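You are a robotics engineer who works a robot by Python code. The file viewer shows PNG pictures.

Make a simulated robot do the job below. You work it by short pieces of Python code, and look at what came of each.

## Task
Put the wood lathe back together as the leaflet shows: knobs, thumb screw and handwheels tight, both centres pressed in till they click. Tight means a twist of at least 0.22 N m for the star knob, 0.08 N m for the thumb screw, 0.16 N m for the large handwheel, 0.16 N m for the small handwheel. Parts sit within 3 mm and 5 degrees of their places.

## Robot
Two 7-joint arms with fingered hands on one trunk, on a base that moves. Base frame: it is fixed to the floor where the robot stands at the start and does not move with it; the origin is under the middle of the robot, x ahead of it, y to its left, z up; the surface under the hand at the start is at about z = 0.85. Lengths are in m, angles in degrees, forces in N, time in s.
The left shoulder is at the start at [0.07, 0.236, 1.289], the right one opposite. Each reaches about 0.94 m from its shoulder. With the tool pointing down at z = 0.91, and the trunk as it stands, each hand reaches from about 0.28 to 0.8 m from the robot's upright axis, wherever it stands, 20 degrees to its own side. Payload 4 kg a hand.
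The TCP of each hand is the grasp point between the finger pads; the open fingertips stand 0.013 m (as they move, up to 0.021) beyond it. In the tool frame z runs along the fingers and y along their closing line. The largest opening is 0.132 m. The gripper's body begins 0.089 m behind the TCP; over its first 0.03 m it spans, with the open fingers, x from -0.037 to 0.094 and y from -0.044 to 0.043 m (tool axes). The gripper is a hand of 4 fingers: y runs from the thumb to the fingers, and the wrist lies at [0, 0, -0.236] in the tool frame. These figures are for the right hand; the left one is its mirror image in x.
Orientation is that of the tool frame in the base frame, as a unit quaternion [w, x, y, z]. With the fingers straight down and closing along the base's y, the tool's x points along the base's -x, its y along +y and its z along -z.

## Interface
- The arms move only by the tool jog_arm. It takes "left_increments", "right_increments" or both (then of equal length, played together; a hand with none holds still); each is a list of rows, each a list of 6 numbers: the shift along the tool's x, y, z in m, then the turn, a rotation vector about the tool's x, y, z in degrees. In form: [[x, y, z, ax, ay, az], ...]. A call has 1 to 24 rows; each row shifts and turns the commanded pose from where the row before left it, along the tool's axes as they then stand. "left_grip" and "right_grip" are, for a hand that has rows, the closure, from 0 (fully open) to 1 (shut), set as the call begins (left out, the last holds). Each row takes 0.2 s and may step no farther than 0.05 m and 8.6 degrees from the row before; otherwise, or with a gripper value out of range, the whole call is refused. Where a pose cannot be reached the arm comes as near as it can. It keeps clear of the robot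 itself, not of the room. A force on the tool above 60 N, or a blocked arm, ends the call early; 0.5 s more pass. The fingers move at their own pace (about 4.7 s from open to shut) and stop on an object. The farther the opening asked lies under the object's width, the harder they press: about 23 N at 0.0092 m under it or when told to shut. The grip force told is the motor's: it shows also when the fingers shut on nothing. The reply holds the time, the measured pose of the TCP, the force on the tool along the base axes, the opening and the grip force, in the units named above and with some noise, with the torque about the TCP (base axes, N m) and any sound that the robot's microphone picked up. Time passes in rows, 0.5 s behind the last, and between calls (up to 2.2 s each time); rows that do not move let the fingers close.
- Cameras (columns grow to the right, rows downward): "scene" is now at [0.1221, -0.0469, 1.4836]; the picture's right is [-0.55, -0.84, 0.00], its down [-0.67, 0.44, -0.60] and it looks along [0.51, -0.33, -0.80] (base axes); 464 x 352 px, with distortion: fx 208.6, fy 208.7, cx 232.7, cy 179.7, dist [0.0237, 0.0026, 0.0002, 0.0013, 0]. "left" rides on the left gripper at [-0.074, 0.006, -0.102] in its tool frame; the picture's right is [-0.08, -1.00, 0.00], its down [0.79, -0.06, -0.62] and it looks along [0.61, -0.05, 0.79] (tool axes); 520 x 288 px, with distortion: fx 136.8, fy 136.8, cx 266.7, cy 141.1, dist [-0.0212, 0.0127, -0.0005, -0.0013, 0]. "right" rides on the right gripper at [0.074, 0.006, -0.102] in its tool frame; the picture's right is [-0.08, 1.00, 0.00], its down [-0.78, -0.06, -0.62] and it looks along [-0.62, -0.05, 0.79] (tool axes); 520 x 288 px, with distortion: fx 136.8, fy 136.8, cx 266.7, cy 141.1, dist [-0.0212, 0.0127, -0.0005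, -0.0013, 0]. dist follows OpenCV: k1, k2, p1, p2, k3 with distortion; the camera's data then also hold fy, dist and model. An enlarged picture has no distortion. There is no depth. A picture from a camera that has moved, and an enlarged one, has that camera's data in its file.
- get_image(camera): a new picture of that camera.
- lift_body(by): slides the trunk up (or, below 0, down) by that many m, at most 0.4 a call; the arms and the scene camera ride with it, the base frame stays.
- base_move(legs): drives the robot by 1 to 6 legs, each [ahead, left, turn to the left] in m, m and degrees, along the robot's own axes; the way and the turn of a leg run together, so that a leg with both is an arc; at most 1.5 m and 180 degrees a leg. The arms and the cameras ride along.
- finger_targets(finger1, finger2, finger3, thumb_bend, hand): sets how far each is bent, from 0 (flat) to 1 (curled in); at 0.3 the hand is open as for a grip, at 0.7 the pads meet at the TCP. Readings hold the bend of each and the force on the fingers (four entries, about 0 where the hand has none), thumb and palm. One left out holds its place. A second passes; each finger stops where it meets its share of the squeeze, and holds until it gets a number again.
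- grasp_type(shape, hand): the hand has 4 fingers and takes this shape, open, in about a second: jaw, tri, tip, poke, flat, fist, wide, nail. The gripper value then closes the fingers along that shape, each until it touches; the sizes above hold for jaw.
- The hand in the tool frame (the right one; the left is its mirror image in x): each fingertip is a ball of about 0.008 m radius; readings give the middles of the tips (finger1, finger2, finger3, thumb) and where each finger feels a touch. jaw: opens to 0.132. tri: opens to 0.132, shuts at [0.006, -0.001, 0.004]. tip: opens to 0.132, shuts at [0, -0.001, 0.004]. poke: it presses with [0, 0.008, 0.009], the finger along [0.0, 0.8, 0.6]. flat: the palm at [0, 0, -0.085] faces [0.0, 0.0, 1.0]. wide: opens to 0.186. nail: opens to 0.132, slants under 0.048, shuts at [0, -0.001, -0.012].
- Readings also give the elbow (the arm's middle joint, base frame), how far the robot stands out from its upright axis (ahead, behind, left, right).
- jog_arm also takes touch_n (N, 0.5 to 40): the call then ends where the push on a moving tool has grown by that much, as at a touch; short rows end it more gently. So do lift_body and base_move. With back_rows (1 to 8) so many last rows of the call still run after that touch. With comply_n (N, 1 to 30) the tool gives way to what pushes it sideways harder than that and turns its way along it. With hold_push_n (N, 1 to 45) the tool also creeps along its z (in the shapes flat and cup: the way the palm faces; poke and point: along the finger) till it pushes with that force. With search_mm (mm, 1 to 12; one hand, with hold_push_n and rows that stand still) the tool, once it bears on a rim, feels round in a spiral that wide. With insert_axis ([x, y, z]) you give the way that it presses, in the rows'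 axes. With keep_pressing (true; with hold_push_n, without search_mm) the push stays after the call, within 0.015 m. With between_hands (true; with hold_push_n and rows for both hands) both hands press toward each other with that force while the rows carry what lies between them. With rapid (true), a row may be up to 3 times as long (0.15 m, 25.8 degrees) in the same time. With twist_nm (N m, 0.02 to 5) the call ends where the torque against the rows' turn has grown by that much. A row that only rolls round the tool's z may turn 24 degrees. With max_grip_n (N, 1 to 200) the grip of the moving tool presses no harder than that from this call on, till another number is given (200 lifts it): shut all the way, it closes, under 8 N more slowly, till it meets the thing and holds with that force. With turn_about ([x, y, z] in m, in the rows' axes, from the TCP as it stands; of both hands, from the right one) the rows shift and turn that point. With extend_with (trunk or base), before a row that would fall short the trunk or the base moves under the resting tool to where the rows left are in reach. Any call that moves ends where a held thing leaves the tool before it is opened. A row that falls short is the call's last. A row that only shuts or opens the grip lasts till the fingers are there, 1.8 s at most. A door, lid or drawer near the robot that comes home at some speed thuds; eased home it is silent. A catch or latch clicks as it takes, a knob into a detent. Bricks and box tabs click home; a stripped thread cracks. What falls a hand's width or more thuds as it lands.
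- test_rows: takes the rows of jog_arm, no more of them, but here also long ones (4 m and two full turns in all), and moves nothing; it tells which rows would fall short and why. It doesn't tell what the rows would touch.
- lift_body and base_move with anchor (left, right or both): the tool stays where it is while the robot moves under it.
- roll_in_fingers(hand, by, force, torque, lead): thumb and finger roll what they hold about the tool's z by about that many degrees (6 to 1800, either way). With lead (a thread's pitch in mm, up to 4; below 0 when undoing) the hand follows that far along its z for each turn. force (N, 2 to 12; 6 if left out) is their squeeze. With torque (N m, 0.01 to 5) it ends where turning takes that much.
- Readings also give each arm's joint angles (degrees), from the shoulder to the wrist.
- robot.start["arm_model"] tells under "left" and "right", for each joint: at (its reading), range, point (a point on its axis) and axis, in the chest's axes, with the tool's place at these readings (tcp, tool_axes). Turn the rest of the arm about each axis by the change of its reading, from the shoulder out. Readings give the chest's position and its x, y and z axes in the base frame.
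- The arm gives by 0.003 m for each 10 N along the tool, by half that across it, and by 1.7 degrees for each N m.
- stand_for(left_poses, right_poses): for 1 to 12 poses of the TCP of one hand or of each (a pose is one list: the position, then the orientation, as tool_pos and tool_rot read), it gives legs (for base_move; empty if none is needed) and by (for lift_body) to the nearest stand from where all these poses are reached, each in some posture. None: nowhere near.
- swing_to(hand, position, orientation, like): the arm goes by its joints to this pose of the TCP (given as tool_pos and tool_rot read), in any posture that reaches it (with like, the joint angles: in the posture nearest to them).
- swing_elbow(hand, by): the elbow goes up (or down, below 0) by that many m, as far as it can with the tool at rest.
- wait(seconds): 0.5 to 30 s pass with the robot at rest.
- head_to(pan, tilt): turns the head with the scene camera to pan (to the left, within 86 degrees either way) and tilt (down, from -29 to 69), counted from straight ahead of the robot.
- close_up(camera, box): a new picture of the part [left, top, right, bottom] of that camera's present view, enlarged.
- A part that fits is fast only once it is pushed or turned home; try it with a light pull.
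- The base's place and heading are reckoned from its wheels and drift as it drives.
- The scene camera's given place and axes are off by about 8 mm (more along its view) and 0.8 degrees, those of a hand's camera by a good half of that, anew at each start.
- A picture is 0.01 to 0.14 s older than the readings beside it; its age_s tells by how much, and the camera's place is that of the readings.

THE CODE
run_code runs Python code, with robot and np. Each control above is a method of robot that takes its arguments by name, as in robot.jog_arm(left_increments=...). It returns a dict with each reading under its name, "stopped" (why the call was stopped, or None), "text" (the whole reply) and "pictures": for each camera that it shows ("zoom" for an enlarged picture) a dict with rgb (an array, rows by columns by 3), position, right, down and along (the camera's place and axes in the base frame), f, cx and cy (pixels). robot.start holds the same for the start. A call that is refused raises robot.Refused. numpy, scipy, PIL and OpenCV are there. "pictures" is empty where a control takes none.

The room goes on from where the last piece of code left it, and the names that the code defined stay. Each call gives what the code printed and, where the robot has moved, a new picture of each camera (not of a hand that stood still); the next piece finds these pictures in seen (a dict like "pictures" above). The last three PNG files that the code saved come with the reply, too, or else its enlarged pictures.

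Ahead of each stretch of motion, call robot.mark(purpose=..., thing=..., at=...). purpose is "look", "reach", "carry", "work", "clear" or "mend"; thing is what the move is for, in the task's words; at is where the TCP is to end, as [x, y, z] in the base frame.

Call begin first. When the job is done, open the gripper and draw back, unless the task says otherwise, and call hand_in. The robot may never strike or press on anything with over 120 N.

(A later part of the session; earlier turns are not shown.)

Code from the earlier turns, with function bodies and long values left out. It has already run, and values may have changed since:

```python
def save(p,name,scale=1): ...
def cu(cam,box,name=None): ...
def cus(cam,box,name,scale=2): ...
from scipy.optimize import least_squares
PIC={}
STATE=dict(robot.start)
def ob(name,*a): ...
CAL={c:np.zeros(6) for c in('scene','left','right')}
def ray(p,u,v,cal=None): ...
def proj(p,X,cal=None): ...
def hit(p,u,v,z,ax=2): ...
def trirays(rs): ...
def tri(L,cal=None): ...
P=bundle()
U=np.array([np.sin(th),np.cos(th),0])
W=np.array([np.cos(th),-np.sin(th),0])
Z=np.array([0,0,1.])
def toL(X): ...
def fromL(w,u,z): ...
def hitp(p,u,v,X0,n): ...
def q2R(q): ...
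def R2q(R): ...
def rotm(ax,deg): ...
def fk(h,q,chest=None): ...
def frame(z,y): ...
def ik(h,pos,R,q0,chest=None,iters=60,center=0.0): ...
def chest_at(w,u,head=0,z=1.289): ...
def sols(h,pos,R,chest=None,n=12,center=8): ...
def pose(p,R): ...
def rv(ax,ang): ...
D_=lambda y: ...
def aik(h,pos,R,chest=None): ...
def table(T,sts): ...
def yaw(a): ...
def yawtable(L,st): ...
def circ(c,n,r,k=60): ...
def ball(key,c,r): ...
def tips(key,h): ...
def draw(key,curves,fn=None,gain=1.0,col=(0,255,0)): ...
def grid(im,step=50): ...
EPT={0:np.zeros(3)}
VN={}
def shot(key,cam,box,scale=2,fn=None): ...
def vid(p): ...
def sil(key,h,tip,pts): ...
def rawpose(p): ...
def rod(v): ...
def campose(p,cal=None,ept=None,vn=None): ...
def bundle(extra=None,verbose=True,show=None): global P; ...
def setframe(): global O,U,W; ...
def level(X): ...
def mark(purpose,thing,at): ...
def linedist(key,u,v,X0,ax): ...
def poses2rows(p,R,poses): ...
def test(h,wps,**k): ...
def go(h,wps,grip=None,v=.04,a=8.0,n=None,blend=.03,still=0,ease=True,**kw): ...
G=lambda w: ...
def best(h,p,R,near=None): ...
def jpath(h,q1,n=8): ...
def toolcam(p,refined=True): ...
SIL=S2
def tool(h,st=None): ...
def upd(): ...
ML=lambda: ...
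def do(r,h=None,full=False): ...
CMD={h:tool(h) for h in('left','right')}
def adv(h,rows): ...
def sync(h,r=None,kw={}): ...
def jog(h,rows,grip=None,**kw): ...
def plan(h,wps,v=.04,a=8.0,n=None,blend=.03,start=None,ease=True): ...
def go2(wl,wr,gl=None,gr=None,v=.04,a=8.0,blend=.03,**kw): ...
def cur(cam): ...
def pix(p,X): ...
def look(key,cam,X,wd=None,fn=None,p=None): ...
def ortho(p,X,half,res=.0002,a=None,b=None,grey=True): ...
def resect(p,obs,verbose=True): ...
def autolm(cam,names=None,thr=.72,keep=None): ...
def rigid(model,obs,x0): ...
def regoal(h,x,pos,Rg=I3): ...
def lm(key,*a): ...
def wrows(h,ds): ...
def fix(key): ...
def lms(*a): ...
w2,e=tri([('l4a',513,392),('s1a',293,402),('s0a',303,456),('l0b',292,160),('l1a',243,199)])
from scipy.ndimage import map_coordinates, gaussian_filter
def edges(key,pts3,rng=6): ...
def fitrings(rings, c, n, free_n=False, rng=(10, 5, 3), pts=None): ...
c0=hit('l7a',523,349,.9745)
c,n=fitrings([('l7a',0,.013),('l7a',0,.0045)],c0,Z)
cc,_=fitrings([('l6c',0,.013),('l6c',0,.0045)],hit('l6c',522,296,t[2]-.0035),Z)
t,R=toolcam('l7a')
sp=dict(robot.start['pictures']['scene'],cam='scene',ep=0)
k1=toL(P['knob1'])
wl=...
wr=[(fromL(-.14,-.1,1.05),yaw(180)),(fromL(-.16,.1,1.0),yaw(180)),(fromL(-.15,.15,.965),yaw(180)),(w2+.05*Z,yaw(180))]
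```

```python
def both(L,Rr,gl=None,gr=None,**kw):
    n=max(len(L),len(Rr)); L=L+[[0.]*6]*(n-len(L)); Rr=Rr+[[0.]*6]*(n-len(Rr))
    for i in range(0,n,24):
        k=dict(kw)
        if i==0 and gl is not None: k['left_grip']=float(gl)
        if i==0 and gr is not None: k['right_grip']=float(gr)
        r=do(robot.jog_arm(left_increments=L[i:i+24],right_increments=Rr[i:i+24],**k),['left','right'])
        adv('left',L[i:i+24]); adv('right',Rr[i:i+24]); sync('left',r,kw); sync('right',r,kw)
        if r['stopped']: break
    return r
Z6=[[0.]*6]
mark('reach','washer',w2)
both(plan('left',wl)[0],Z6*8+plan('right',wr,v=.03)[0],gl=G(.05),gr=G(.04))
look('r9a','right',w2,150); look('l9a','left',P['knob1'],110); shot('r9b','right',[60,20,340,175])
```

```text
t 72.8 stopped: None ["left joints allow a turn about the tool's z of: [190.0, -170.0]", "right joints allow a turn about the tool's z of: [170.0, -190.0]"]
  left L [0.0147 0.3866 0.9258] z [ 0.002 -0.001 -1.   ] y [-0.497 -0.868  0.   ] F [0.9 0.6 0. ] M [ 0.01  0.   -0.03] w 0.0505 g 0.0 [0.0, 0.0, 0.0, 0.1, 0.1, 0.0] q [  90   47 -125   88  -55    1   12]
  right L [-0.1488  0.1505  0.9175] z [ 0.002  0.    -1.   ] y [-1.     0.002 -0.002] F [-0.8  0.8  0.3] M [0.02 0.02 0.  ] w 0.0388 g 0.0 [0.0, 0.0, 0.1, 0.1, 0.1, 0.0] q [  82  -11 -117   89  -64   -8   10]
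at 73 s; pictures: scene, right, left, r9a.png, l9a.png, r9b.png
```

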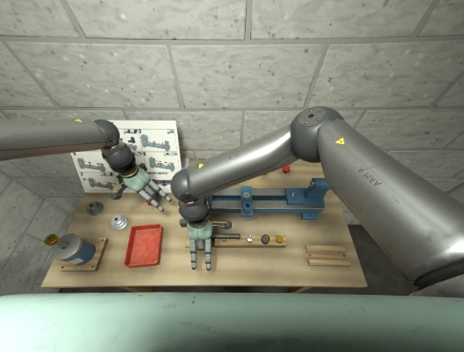

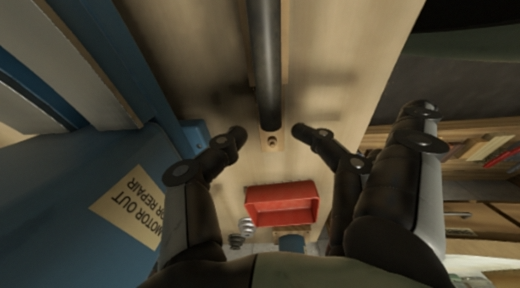

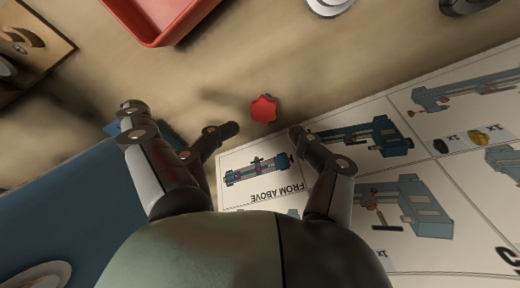

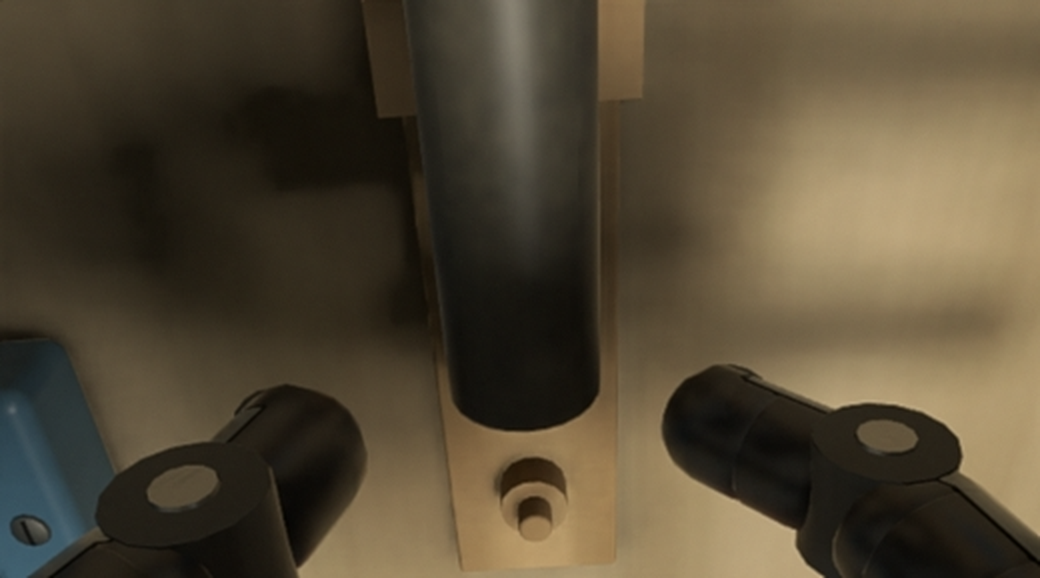

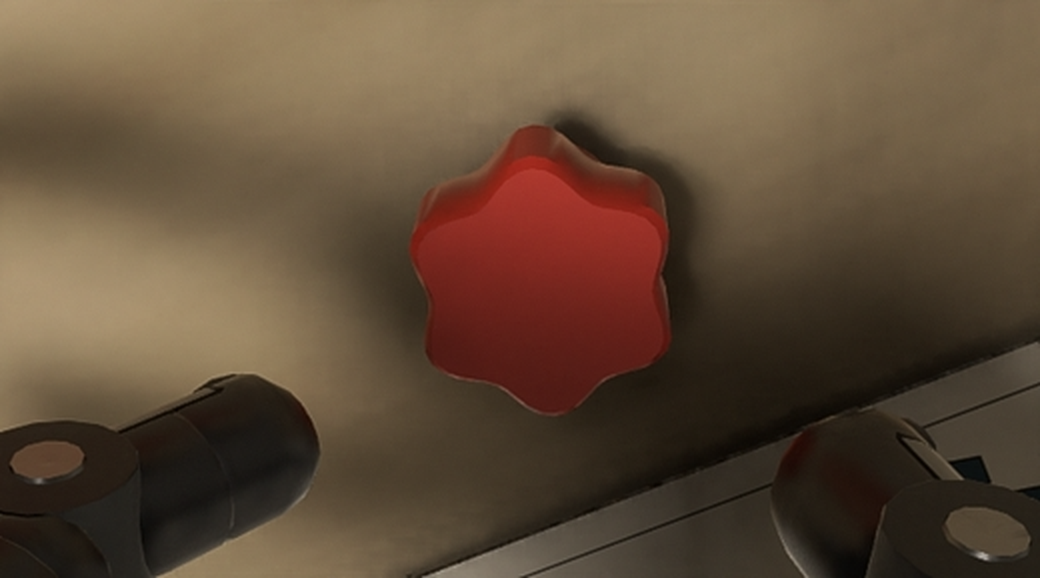

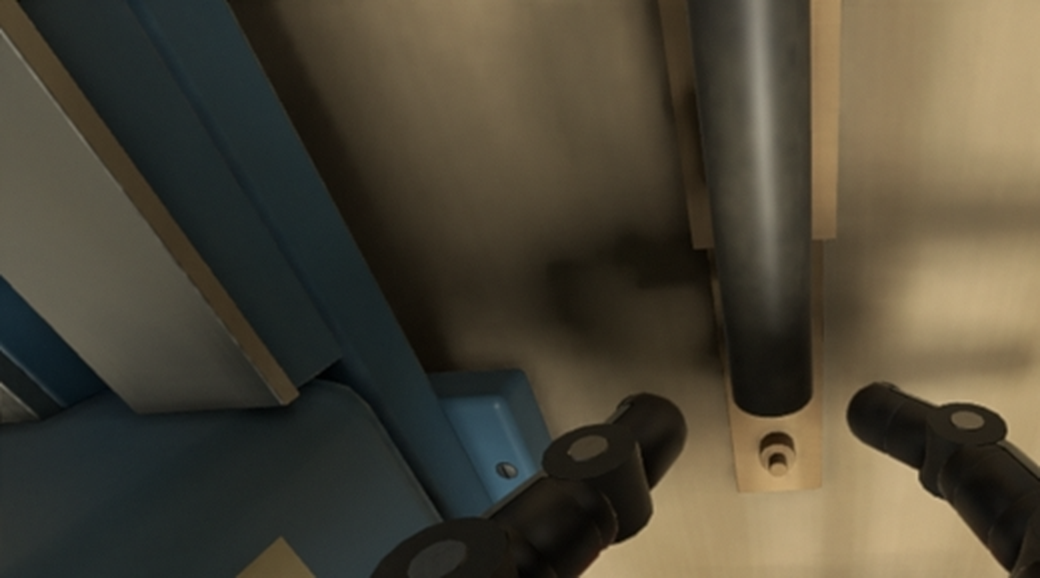

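```python
lms('peg1','r9a',537,528,'footL','r9a',30,530,'wayFL','r9b',281,405,'wayFLi','r9b',136,414,'l2BR','r9b',281,537); print(toL(CMD['right'][0])); fix('r9a')
b0=hitp('s1a',322,338.5,fromL(-.15,0,0),W); b1=hitp('s1a',703,338.5,fromL(-.15,0,0),W); print('bar',toL(b0),toL(b1),linedist('s1a',500,309,b0,U),linedist('r9a',432,200,b0,U),linedist('r9a',598,200,b0,U))
g=w2*[1,1,0]+.872*Z-.001*W
go('right',[(g,yaw(180))],grip=G(.034),v=.01)
jog('right',[[0]*6],grip=1,max_grip_n=9)
assert .02<STATE['right_width']<.028
mark('carry','washer',fromL(0,-.1726,.957))
go('right',[g+.012*Z,g+.035*Z+.006*U,g+.085*Z+.006*U],v=.012,blend=.004)
look('r9c','right',g+.08*Z,110); draw('r9c',[],gain=1.4)
```

```text
right resect [-0.6 -0.4 -0.3] [ 0.02 -0.04 -0.09] res [0.2 0.3 0.4 0.3 0.1]
[-0.1501  0.1499  0.9186]
right fixed at [-0.1482  0.1499  0.9175]
bar [-0.15    0.1348  0.9272] [-0.15    0.0257  0.9266] -0.008100956393987994 -0.008489089182229894 0.007537689817745179
t 74.5 stopped: None ["right joints allow a turn about the tool's z of: [180.0, -190.0]"]
  right L [-0.1541  0.1509  0.8745] z [ 0.003  0.    -1.   ] y [-1.     0.001 -0.003] F [0.1 1.1 0.3] M [ 0.   -0.01  0.01] w 0.0339 g 0.0 [0.0, 0.0, 0.1, 0.0, 0.0, 0.1] q [  74  -11 -118   82  -63  -12    5]
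t 76.0 stopped: None ['left_mean force: [0.12, -0.03, 0.0]', 'right_mean force: [0.06, 0.28, -0.04]', 'right_touch: [-, [0.0021, 0.0116, 0.0044], -, [0.0017, -0.0137, 0.0036]]', "right joints allow a turn about the tool's z of: [180.0, -190.0]"]
  right L [-0.1525  0.1525  0.8728] z [ 0.002 -0.    -1.   ] y [-1.     0.002 -0.002] F [1.7 0.7 0.2] M [ 0.05 -0.01  0.02] w 0.0235 g 3.9 [0.0, 3.1, 0.0, 0.0, 4.0, 0.0] q [  74  -11 -118   82  -63  -12    5]
t 78.2 stopped: None ['right_touch: [-, [0.0017, 0.0122, 0.005], -, [0.0016, -0.0146, 0.0044]]', "right joints allow a turn about the tool's z of: [160.0, -170.0]"]
  right L [-0.1519  0.1554  0.959 ] z [-0.    -0.002 -1.   ] y [-1.    -0.003  0.   ] F [ 0.8 -0.5 -0.3] M [-0.03  0.01  0.03] w 0.0232 g 3.8 [0.1, 2.8, 0.1, 0.1, 2.8, 0.0] q [  82   -9 -110   92  -72   -9   11]
at 78 s; pictures: scene, right, r9c.png
```

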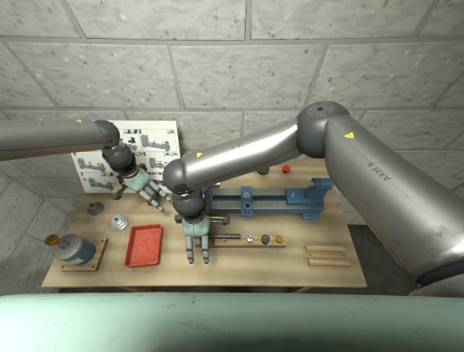

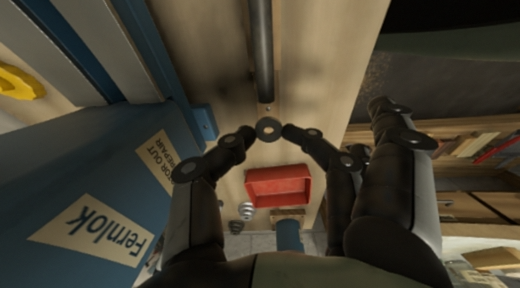

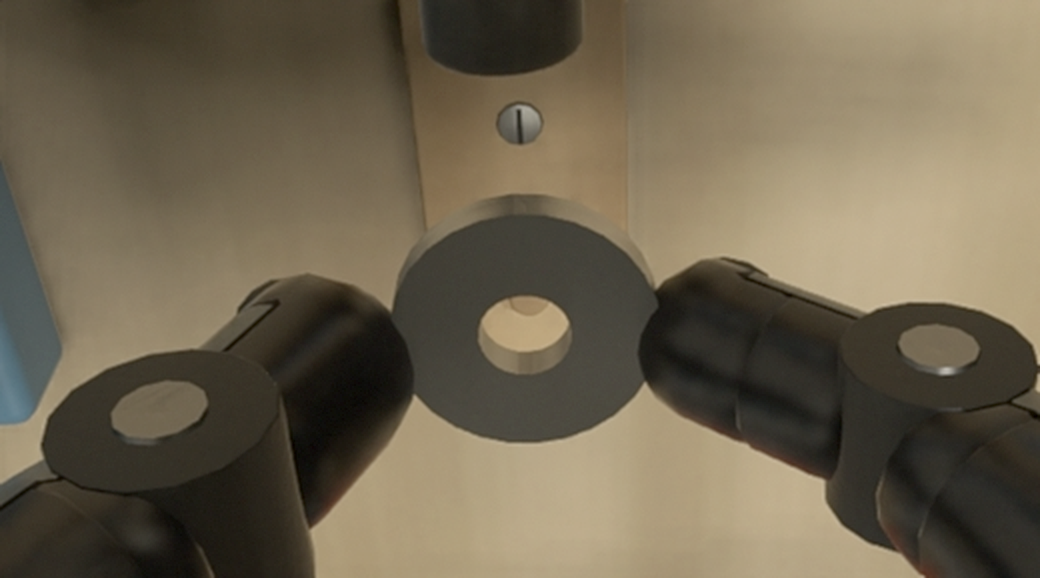

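```python
t,R=toolcam('r9c'); cc,_=fitrings([('r9c',0,.013),('r9c',0,.0045)],hit('r9c',524,335,t[2]-.0035),Z); ih=R.T@(cc-t); print('in hand',ih)
s2=toL(P['stud2']); Rg=yaw(22); g=fromL(s2[0],s2[1],.975)-Rg@ih
wp=[(fromL(-.15,.06,1.02),yaw(150)),(fromL(-.12,-.09,1.035),yaw(85)),(fromL(-.025,-.16,1.02),yaw(28)),(g,Rg)]
test('right',wp,v=.03,a=8.4)
go('right',wp,v=.03,a=8.4,blend=.02)
look('r10a','right',P['stud2']+.006*Z,130); draw('r10a',[],gain=1.5); shot('r10b','right',[110,20,420,200]); draw('r10b',[],gain=1.3); look('s10a','scene',P['stud2']+.008*Z)
```

```text
centre [-0.1506  0.1525  0.9554] n [ 0.0002 -0.0001  1.    ] med res 0.028 172
in hand [ 0.0029 -0.0013  0.0036]
22 rows: every row is in reach
right fingertips at the last pose, as now bent (base frame): [[0.599, -0.443, 0.981], [0.54, -0.484, 0.975], [0.612, -0.487, 0.98], [0.502, -0.496, 0.977]]
t 83.1 stopped: None ['right_touch: [-, [0.0014, 0.0117, 0.0061], -, [0.002, -0.0126, 0.0046]]', "right joints allow a turn about the tool's z of: [50.0, -310.0]"]
  right L [-0.     -0.1756  0.9794] z [ 0.     0.005 -1.   ] y [0.927 0.376 0.002] F [ 0.3 -0.9  0.7] M [ 0.01  0.   -0.02] w 0.0213 g 3.7 [0.0, 2.6, 0.0, 0.1, 2.8, 0.0] q [  88   39 -111   98  -68   -4  126]
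at 83 s; pictures: scene, right, r10a.png, r10b.png, s10a.png
```

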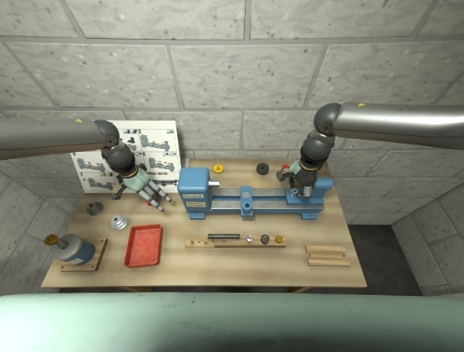

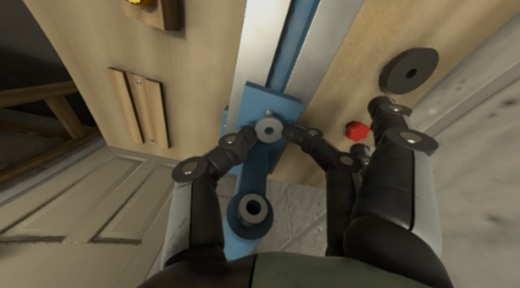

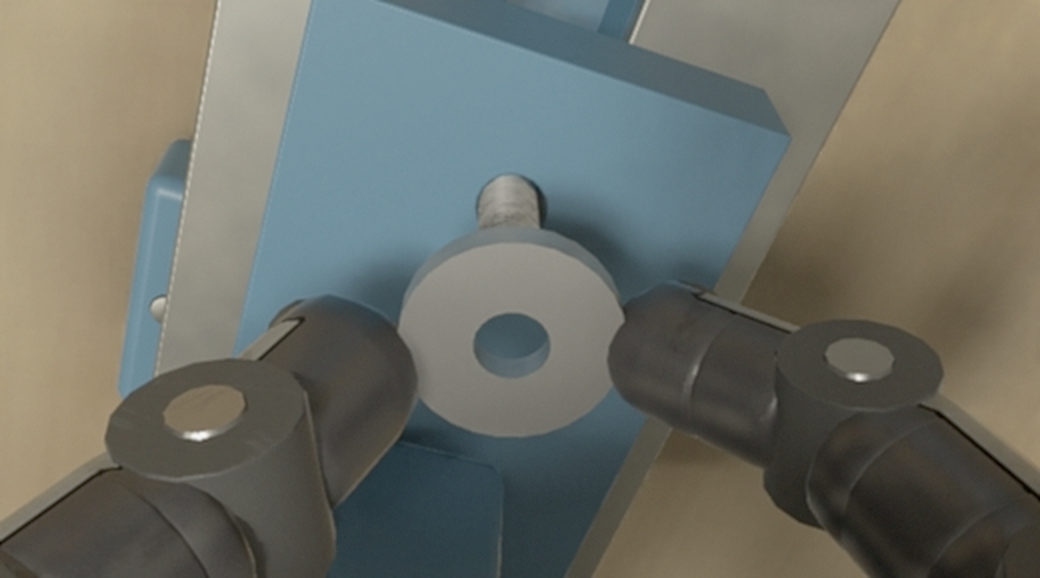

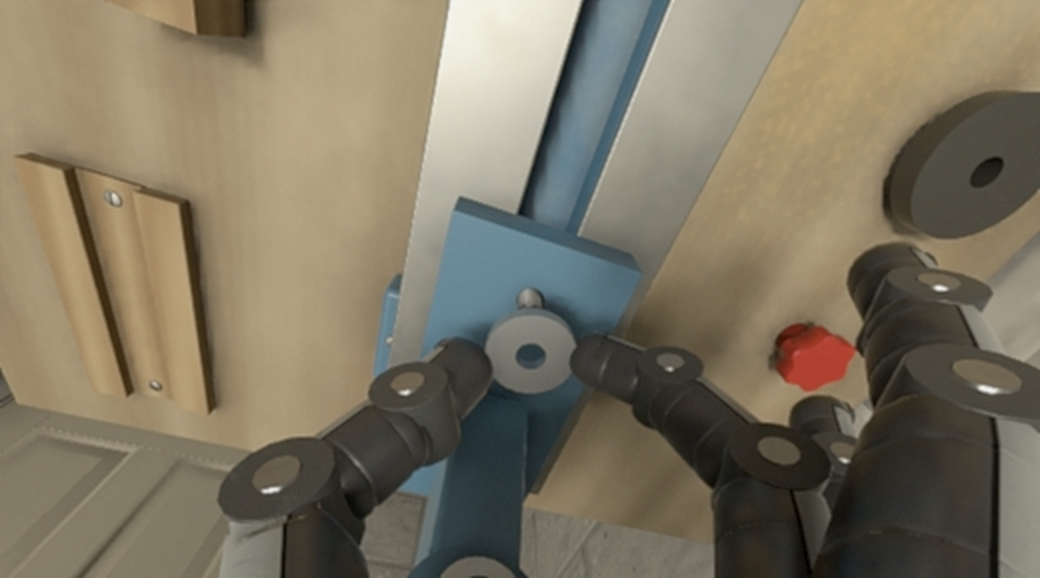

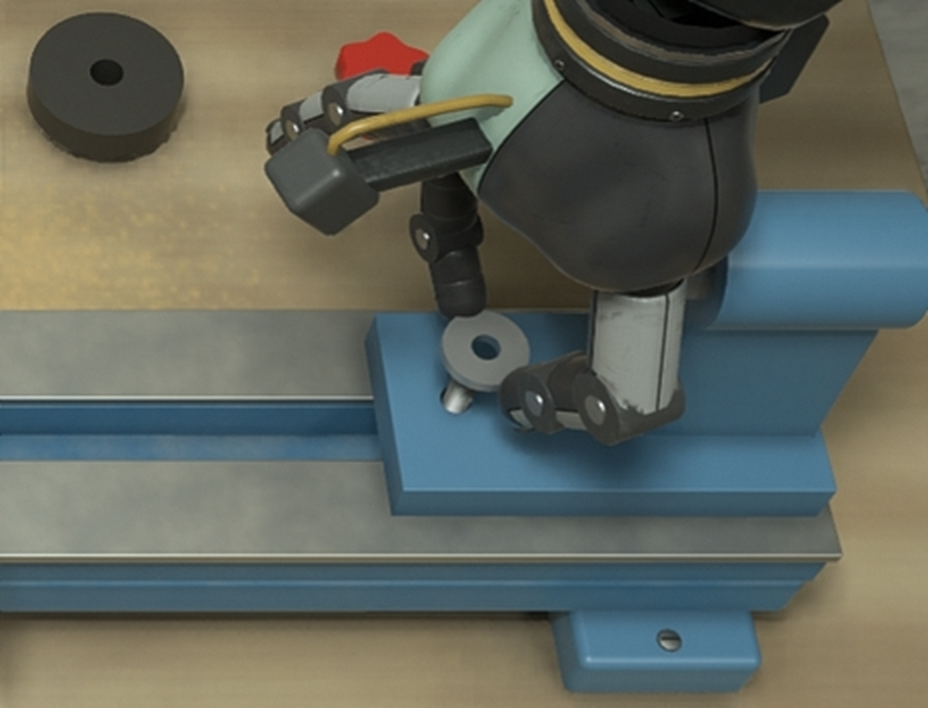

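```python
ob('qA','r10a',791,139,'s10a',377,313); ob('qB','r10b',454,209,'s10a',403,491,'l7b',483,323); ob('bigw','r10b',986,173,'s10a',107,72); ob('footR','s10a',669,639); ob('bedFR','s10a',842,554); ob('bedBR','r10b',538,494); ob('rackRB','r10b',197,34)
ob('wash2','r10a',512,346,'s10a',487,347)
bundle(level,show=['stud2','qA','qB','wash2'])
c,n=fitrings([('r10a',0,.013),('r10a',0,.0045)],P['wash2'],Z); c2,n2=fitrings([('r10a',0,.013),('r10a',0,.0045),('s10a',0,.013)],P['wash2'],Z,True)
draw('r10a',[circ(c,n,.013),circ(P['stud2']*[1,1,0]+.9425*Z,Z,.004)],gain=1.5)
shot('r10c','right',[205,180,305,245]); draw('r10c',[],gain=1.5); print(toL(toolcam('r10a')[0]))
```

```text
scene [ -5.2  -4.  -16.6] [-0.11 -0.18 -0.06]
left [  4.5   4.3 -10.5] [ 0.41 -0.19 -0.02]
right [-4.2  1.   4.1] [ 0.5   0.4  -0.37]
tip r 0.008473544992636615 sil rms 0.0005608748667937328 cost 161.88678505787914 EPT {0: array([ 0.0014, -0.004 , -0.0042]), 1: array([0., 0., 0.])} O [ 0.5382 -0.3157  0.    ] th 5.597404033167291
('right', 1) [ 0.5 -0.4 -0.1] [ 0.02  0.08 -0.02]
('right', 1) [0.1 0.1 0.3] [ 0.07  0.1  -0.  ]
('right', 1) [ 1.1 -0.3  0.4] [0.02 0.03 0.07]
('right', 1) [1.3 1.  0.5] [-0.06  0.03  0.07]
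('scene', 1) [-0.3  0.1  0.2] [-0.01 -0.03 -0.01]
stud2 [-0.0001 -0.1726  0.9586] [0.5 0.2 0.4 0.4 0.1 0.2 0.3 0.3 0.1]
bedFR [-0.0446 -0.2889  0.9246] [0.5 1.  0.3 0.6 0.3 0.3 0.8 0.1 0.3]
l2BL [-0.0483  0.2135  0.9498] [0.2 1.2 0.1]
l2TR [-0.0479  0.1458  0.9797] [0.2 1.  0.1]
wayFL [-0.0451  0.1288  0.9258] [0.1 0.3 1.1 0.5 0.4 1.  0.4]
qA [ 0.0326 -0.1524  0.9421] [0.  0.2]
qB [-0.0312 -0.1513  0.943 ] [0.  0.5 0.1]
wash2 [ 0.0004 -0.1744  0.9751] [0.  0.1]
centre [ 0.0002 -0.1739  0.9758] n [-0.0002  0.0001  1.    ] med res 0.098 172
centre [ 0.     -0.1738  0.9759] n [-0.0204  0.0008  0.9998] med res 0.086 248
[ 0.0019 -0.1764  0.9797]
at 83 s; pictures: r10a.png, r10c.png
```

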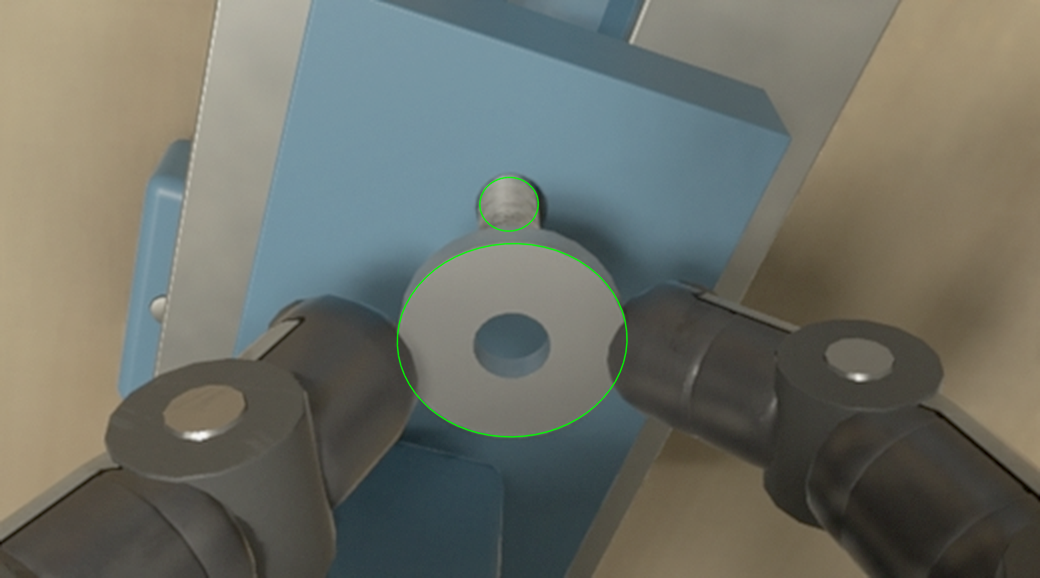

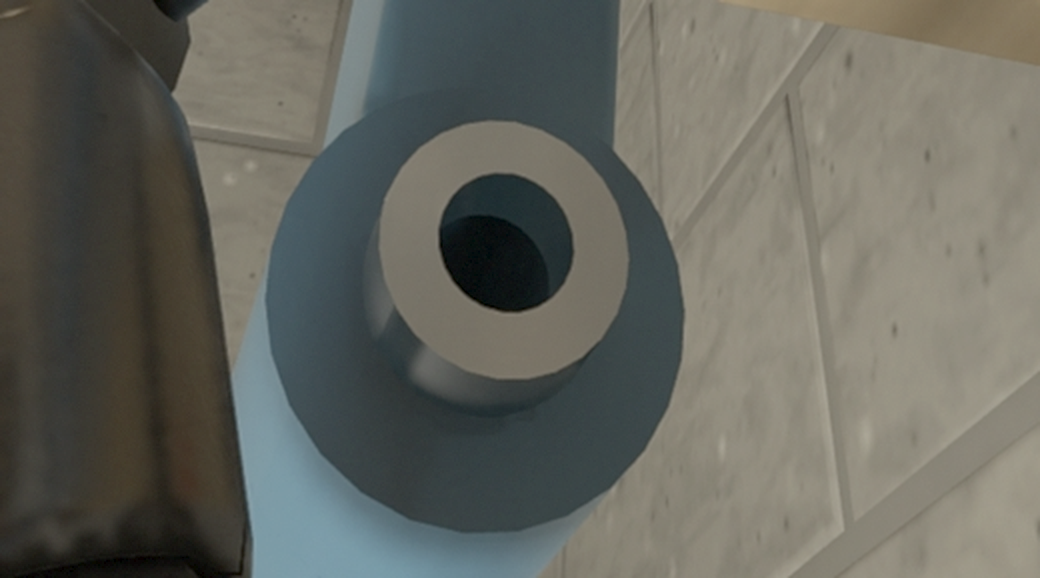

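```python
fix('r10a')
r=jog('right',wrows('right',[-.0002*W+.0014*U-.0045*Z,-.0045*Z]+[-.0022*Z]*6),touch_n=2.5)
look('r11a','right',P['stud2'],110); draw('r11a',[],gain=1.5)
```

```text
right fixed at [ 0.0019 -0.1764  0.9797]
t 85.6 stopped: stopped in row 8 (right hand): the force on the tool changed by as much as was asked; the commanded pose now lies on the row's line, as far along as the tool got ['right_touch: [-, [0.0025, 0.0132, 0.0069], -, [0.002, -0.0153, 0.0067]]', "right joints allow a turn about the tool's z of: [50.0, -310.0]", "stopped in row 8 (right hand): the force on the tool changed by as much as was asked; the commanded pose now lies on the row's line, as far along as the tool got"]
  right L [ 0.0016 -0.1748  0.9577] z [-0.002  0.003 -1.   ] y [ 0.926  0.377 -0.001] F [-0.1 -0.6  1. ] M [-0.03  0.02 -0.02] w 0.0204 g 4.1 [0.0, 4.1, 0.0, 0.0, 4.2, 0.0] q [  87   38 -113   96  -65   -5  126]
at 86 s; pictures: scene, right, r11a.png
```

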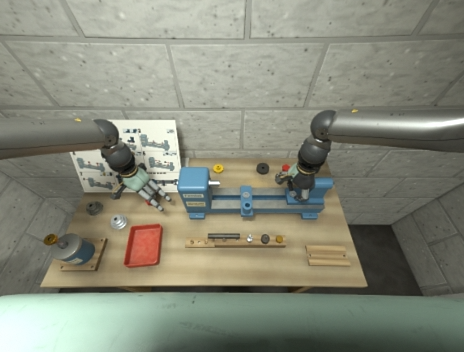

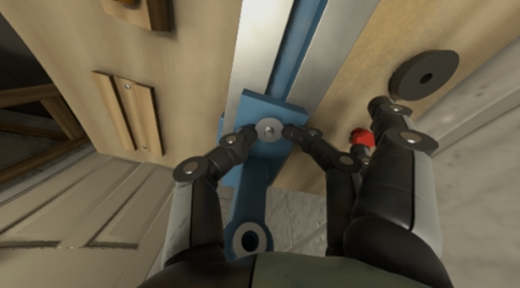

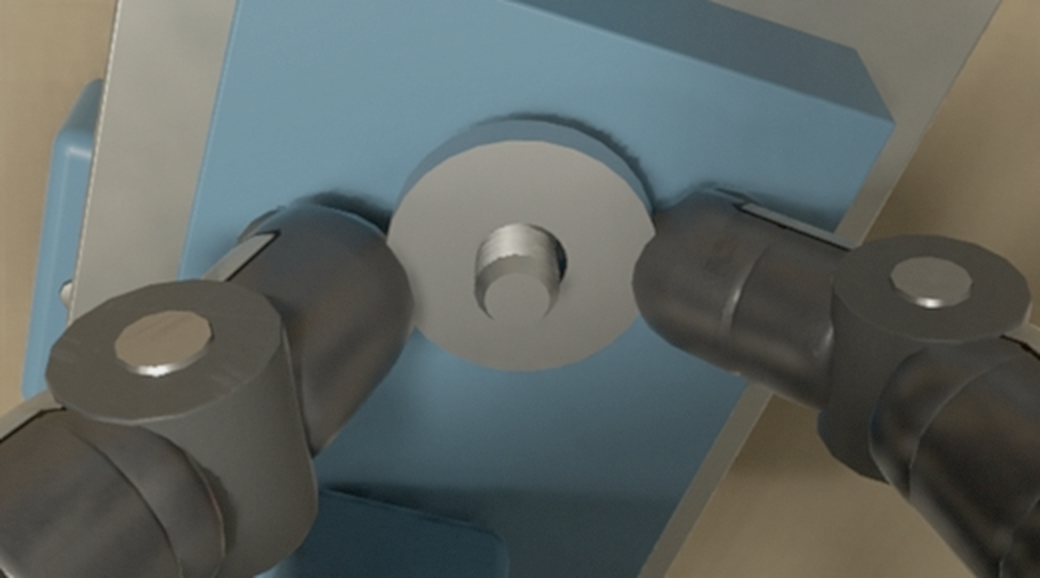

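```python
def star(key,pts,z):
    X=np.array([hit(key,u,v,z) for u,v in pts]); c=X.mean(0); d=(X-c)@ML().T; an=np.degrees(np.angle(np.exp(6j*np.arctan2(d[:,1],d[:,0])).sum())/6)
    print('star',toL(c),'r',np.linalg.norm(d,axis=1).round(4),'lobe angle',an); return c,an
c,an=star('l9a',[(533,169),(654,217),(664,345),(553,413),(433,362),(420,242)],.8777)
t,R=toolcam('l9a'); print('knob in tool',R.T@(c-t),toL(t),toL(CMD['left'][0]))
c2,an2=star('s1c',[(492,65),(533,82),(534,115),(495,133),(454,116),(455,82)],.8777)
CMD['left']=(t,CMD['left'][1]); Rl=yaw(an+30+ (180 if an>0 else 240)); gl=c*[1,1,0]+.8765*Z+.0008*Rl[:,1]
k2=toL(c2); Rk2=yaw(90+an2)
wr=[CMD['right'][0]+.05*Z,(fromL(.07,-.17,1.02),yaw(50)),(fromL(.16,-.185,.98),Rk2),(fromL(k2[0],k2[1],.925),Rk2)]
test('right',wr,v=.03); print(an+30+ (180 if an>0 else 240))
mark('clear','washer',fromL(0,-.173,1.01))
jog('right',wrows('right',[.001*Z,0*Z,0*Z]),grip=G(.05))
mark('reach','star knob',gl)
both(Z6*5+plan('left',[(gl,Rl)],v=.009)[0],plan('right',wr,v=.03,blend=.02)[0],gl=G(.042))
look('x1','left',c,110); look('r12a','right',c2,110); look('x2','scene',P['stud2']);
```

```text
star [0.0151 0.3859 0.8777] r [0.0175 0.0184 0.0184 0.0185 0.0186 0.0178] lobe angle -20.767011456672748
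knob in tool [0.0002 0.0005 0.0481] [0.0151 0.3865 0.9258] [0.0147 0.384  0.925 ]
star [ 0.1769 -0.1885  0.8777] r [0.0184 0.0203 0.0182 0.0184 0.0205 0.018 ] lobe angle -3.0744113612579222
13 rows: every row is in reach
right fingertips at the last pose, as now bent (base frame): [[0.686, -0.431, 0.926], [0.698, -0.502, 0.92], [0.731, -0.438, 0.925], [0.692, -0.539, 0.921]]
249.23298854332725
t 86.7 stopped: None ['left_mean force: [-0.13, -0.36, 0.07]', 'right_mean force: [0.05, 0.36, -0.3]', "right joints allow a turn about the tool's z of: [50.0, -310.0]"]
  right L [ 0.0015 -0.174   0.9577] z [-0.002  0.005 -1.   ] y [0.927 0.375 0.001] F [ 0.2  0.2 -0.8] M [-0.01  0.02  0.  ] w 0.0407 g 0.0 [0.1, 0.0, 0.0, 0.0, 0.0, 0.0] q [  87   38 -113   96  -65   -5  126]
t 90.6 stopped: None ["left joints allow a turn about the tool's z of: [200.0, -170.0]", "right joints allow a turn about the tool's z of: [140.0, -220.0]"]
  left L [0.0142 0.3842 0.8763] z [-0.003 -0.005 -1.   ] y [-0.353 -0.936  0.006] F [ 0.3 -0.4 -0.1] M [0.03 0.03 0.  ] w 0.0409 g 0.0 [0.0, 0.0, 0.0, 0.0, 0.0, 0.1] q [  83   44 -124   82  -50    0   19]
  right L [ 0.1758 -0.1883  0.9256] z [-0.005 -0.001 -1.   ] y [ 0.055  0.998 -0.001] F [0.4 0.2 0.9] M [ 0.01  0.   -0.04] w 0.049 g 0.1 [0.1, 0.0, 0.1, 0.0, 0.0, 0.0] q [  82    7 -132   32  -56   30   40]
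at 91 s; pictures: scene, right, left, x1.png, r12a.png, x2.png
```

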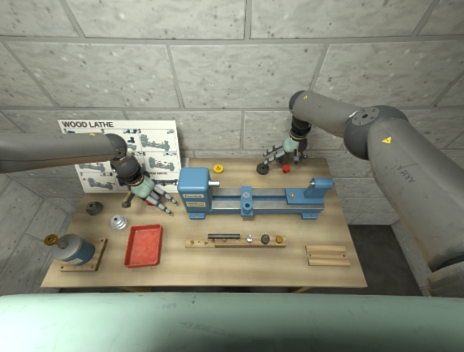

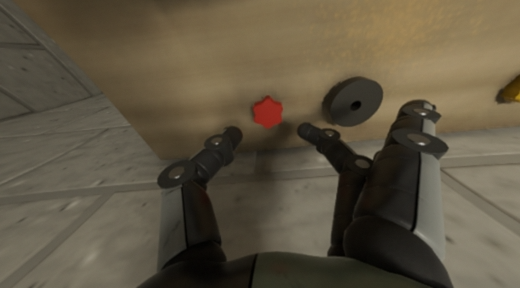

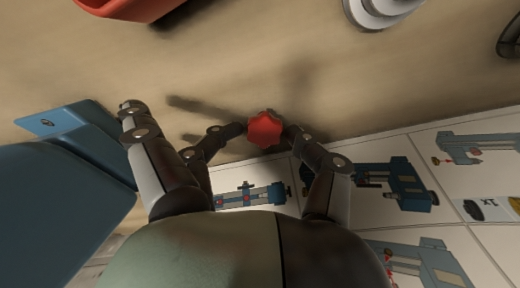

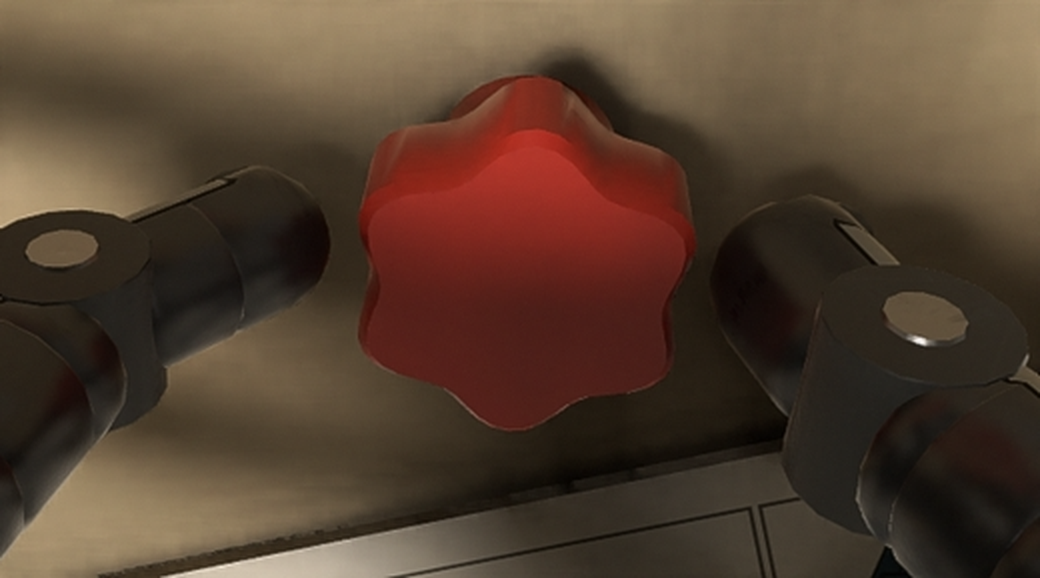

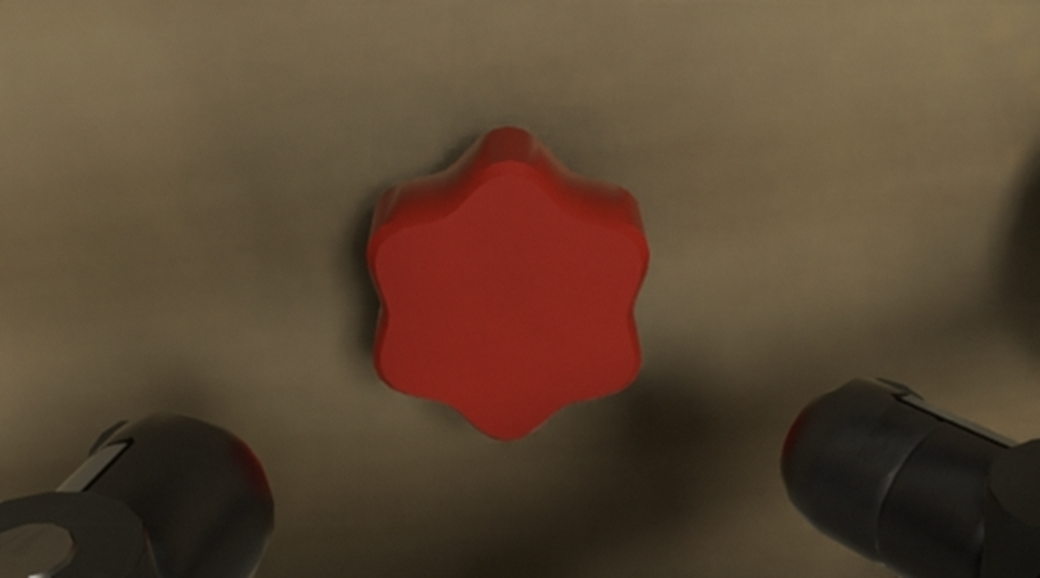

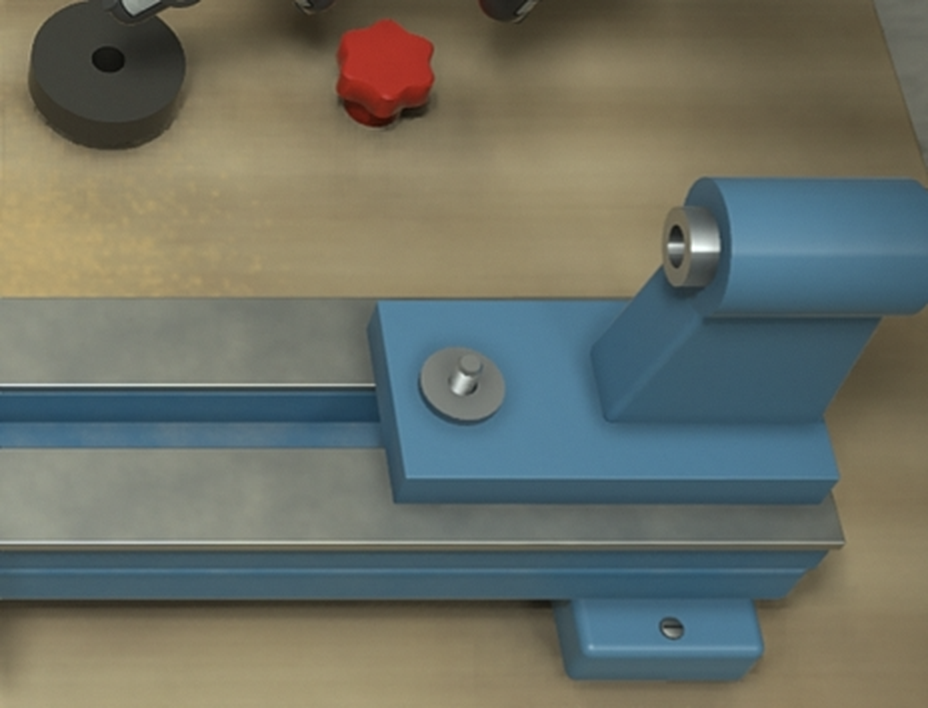

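```python
PIC['l12a']=PIC['x1']; PIC['s12a']=PIC['x2']
ob('quill','s12a',676,246,'r10c',507,240); ob('stud2','s12a',470,363); ob('footR','s12a',672,628); ob('bigw','s12a',109,59); ob('qA','s12a',379,301); ob('qB','s12a',406,478)
import copy
sv=(copy.deepcopy(CAL),copy.deepcopy(VN),copy.deepcopy(EPT)); S_=SIL; SIL=[s[:4]+(s[4]*400,) for s in S_]
bundle(level,show=['stud1','stud2','quill','spin']); SIL=S_
t,R=toolcam('l12a'); c,an=star('l12a',[(532,146),(676,228),(664,375),(512,430),(370,347),(378,210)],t[2]+.0012); print(R.T@(c-t))
bundle(level,show=['stud1','stud2','quill','spin'])
t,R=toolcam('l12a'); c,an=star('l12a',[(532,146),(676,228),(664,375),(512,430),(370,347),(378,210)],t[2]+.0012); print(R.T@(c-t))
```

```text
scene [ -5.8  -2.8 -14.1] [-0.16 -0.18 -0.05]
left [ 4.   2.5 -8.3] [ 0.4  -0.21 -0.05]
right [-3.4 -0.2  6.3] [ 0.53  0.42 -0.32]
tip r 0.008073186232686583 sil rms 0.0009520866515387321 cost 132.34828765203758 EPT {0: array([ 0.001 , -0.0044, -0.0043]), 1: array([0., 0., 0.])} O [ 0.5378 -0.3156  0.    ] th 5.604840937537417
('right', 1) [ 0.2 -0.4 -0.1] [ 0.02  0.06 -0.03]
('right', 1) [-0.2  0.1  0.2] [ 0.07  0.08 -0.01]
('right', 1) [ 0.2 -0.4  0.4] [0.01 0.   0.02]
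('right', 1) [0.3 0.5 0.3] [-0.04 -0.02  0.01]
('scene', 1) [-0.2  0.1  0.1] [-0.    0.   -0.02]
stud2 [-0.0001 -0.1725  0.9561] [0.5 0.2 0.4 0.4 0.1 0.2 0.3 0.3 0.2 0.3]
stud1 [0.     0.     0.9561] [0.2 0.  0.  0.4 0.1 0.4]
bedFR [-0.0446 -0.2887  0.9221] [0.5 1.  0.3 0.6 0.3 0.3 0.7 0.1 0.3]
l2BL [-0.0482  0.2134  0.9472] [0.2 1.2 0.1]
l2TR [-0.0479  0.1457  0.9772] [0.2 1.  0.1]
spin [0.     0.096  1.0227] [0. 0.]
wayFL [-0.0451  0.1287  0.9233] [0.1 0.3 1.1 0.6 0.4 1.  0.4]
quill [ 0.0002 -0.2151  1.0229] [0.1 0. ]
star [0.0131 0.3855 0.8775] r [0.0172 0.0173 0.0183 0.0183 0.0176 0.0173] lobe angle -20.747676387516574
[-0.0018 -0.0008 -0.0012]
scene [ -5.1  -4.  -16.6] [-0.11 -0.19 -0.05]
left [  4.5   4.3 -10.5] [ 0.4  -0.19 -0.02]
right [-4.2  1.   4.1] [ 0.51  0.41 -0.37]
tip r 0.008474288867161825 sil rms 0.0005609748518922033 cost 162.5595275283821 EPT {0: array([ 0.0015, -0.004 , -0.0041]), 1: array([0., 0., 0.])} O [ 0.5382 -0.3157  0.    ] th 5.595681072245085
('right', 1) [ 0.5 -0.4 -0.1] [ 0.02  0.07 -0.02]
('right', 1) [0.1 0.1 0.3] [ 0.07  0.1  -0.  ]
('right', 1) [ 1.1 -0.3  0.4] [0.02 0.03 0.07]
('right', 1) [1.2 1.  0.6] [-0.05  0.04  0.07]
('scene', 1) [-0.3  0.1  0.2] [-0.01 -0.03 -0.01]
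stud2 [-0.0001 -0.1726  0.9586] [0.5 0.2 0.4 0.4 0.1 0.2 0.3 0.3 0.2 0.2]
stud1 [0.     0.     0.9587] [0.2 0.  0.  0.4 0.2 0.5]
bedFR [-0.0446 -0.2889  0.9246] [0.5 1.  0.3 0.5 0.3 0.3 0.8 0.1 0.3]
l2BL [-0.0483  0.2135  0.9498] [0.2 1.2 0.1]
l2TR [-0.0479  0.1458  0.9797] [0.2 1.  0.1]
spin [-0.0001  0.0959  1.0254] [0. 0.]
wayFL [-0.0451  0.1288  0.9258] [0.1 0.3 1.1 0.6 0.4 1.  0.4]
quill [ 0.0001 -0.2152  1.0254] [0.1 0. ]
star [0.0149 0.3855 0.8775] r [0.0176 0.0178 0.0188 0.0188 0.018  0.0177] lobe angle -20.785185573707565
[ 0.0001 -0.0014 -0.0012]
at 91 s; pictures: none, as the robot has not moved
```

```python
jog('left',[[0]*6],grip=1,max_grip_n=16)
assert .025<STATE['left_width']<.036
p0=CMD['left'][0]
wp=[p0+.04*Z,(fromL(-.02,.385,1.10),yaw(252)),(fromL(-.05,.2,1.12),yaw(265)),(fromL(-.03,0,1.10),yaw(280)),(fromL(0,0,1.03),yaw(290)),(fromL(0,-.0008,.998),yaw(290))]
test('left',wp)
mark('carry','star knob',fromL(0,0,.984))
go('left',wp,v=.035,blend=.025)
look('l13a','left',P['stud1']+.025*Z,120); draw('l13a',[],gain=1.4); shot('l13b','left',[30,20,260,148]); shot('l13c','left',[235,40,495,215]); look('s13a','scene',P['stud1']+.02*Z)
```

```text
t 91.9 stopped: None ['left_mean force: [-0.01, -0.07, 0.01]', 'left_touch: [-, [-0.0004, 0.0178, 0.0048], -, [-0.001, -0.0181, 0.0033]]', 'right_mean force: [-0.11, -0.13, -0.03]', "left joints allow a turn about the tool's z of: [200.0, -170.0]"]
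  left L [0.0144 0.3845 0.8761] z [-0.004 -0.005 -1.   ] y [-0.353 -0.936  0.006] F [-0.2 -0.4 -0.1] M [0.03 0.01 0.04] w 0.0299 g 16.1 [0.1, 14.5, 0.0, 0.0, 14.7, 0.1] q [  83   44 -124   82  -50    0   19]
20 rows: every row is in reach
left fingertips at the last pose, as now bent (base frame): [[0.539, -0.411, 1.003], [0.544, -0.338, 0.994], [0.584, -0.4, 1.003], [0.532, -0.292, 0.996]]
t 97.5 stopped: None ['left_touch: [-, [-0.0004, 0.0182, 0.0047], -, [-0.0009, -0.018, 0.0034]]', "left joints allow a turn about the tool's z of: [290.0, -80.0]"]
  left L [ 0.0024 -0.0013  0.9985] z [-0.    -0.004 -1.   ] y [ 0.346 -0.938  0.004] F [-0.3 -0.6  0.2] M [ 0.03 -0.02  0.  ] w 0.03 g 15.9 [0.0, 14.6, 0.1, 0.0, 14.9, 0.1] q [  94    0 -116   81  -65    7  103]
at 98 s; pictures: scene, left, l13b.png, l13c.png, s13a.png
```

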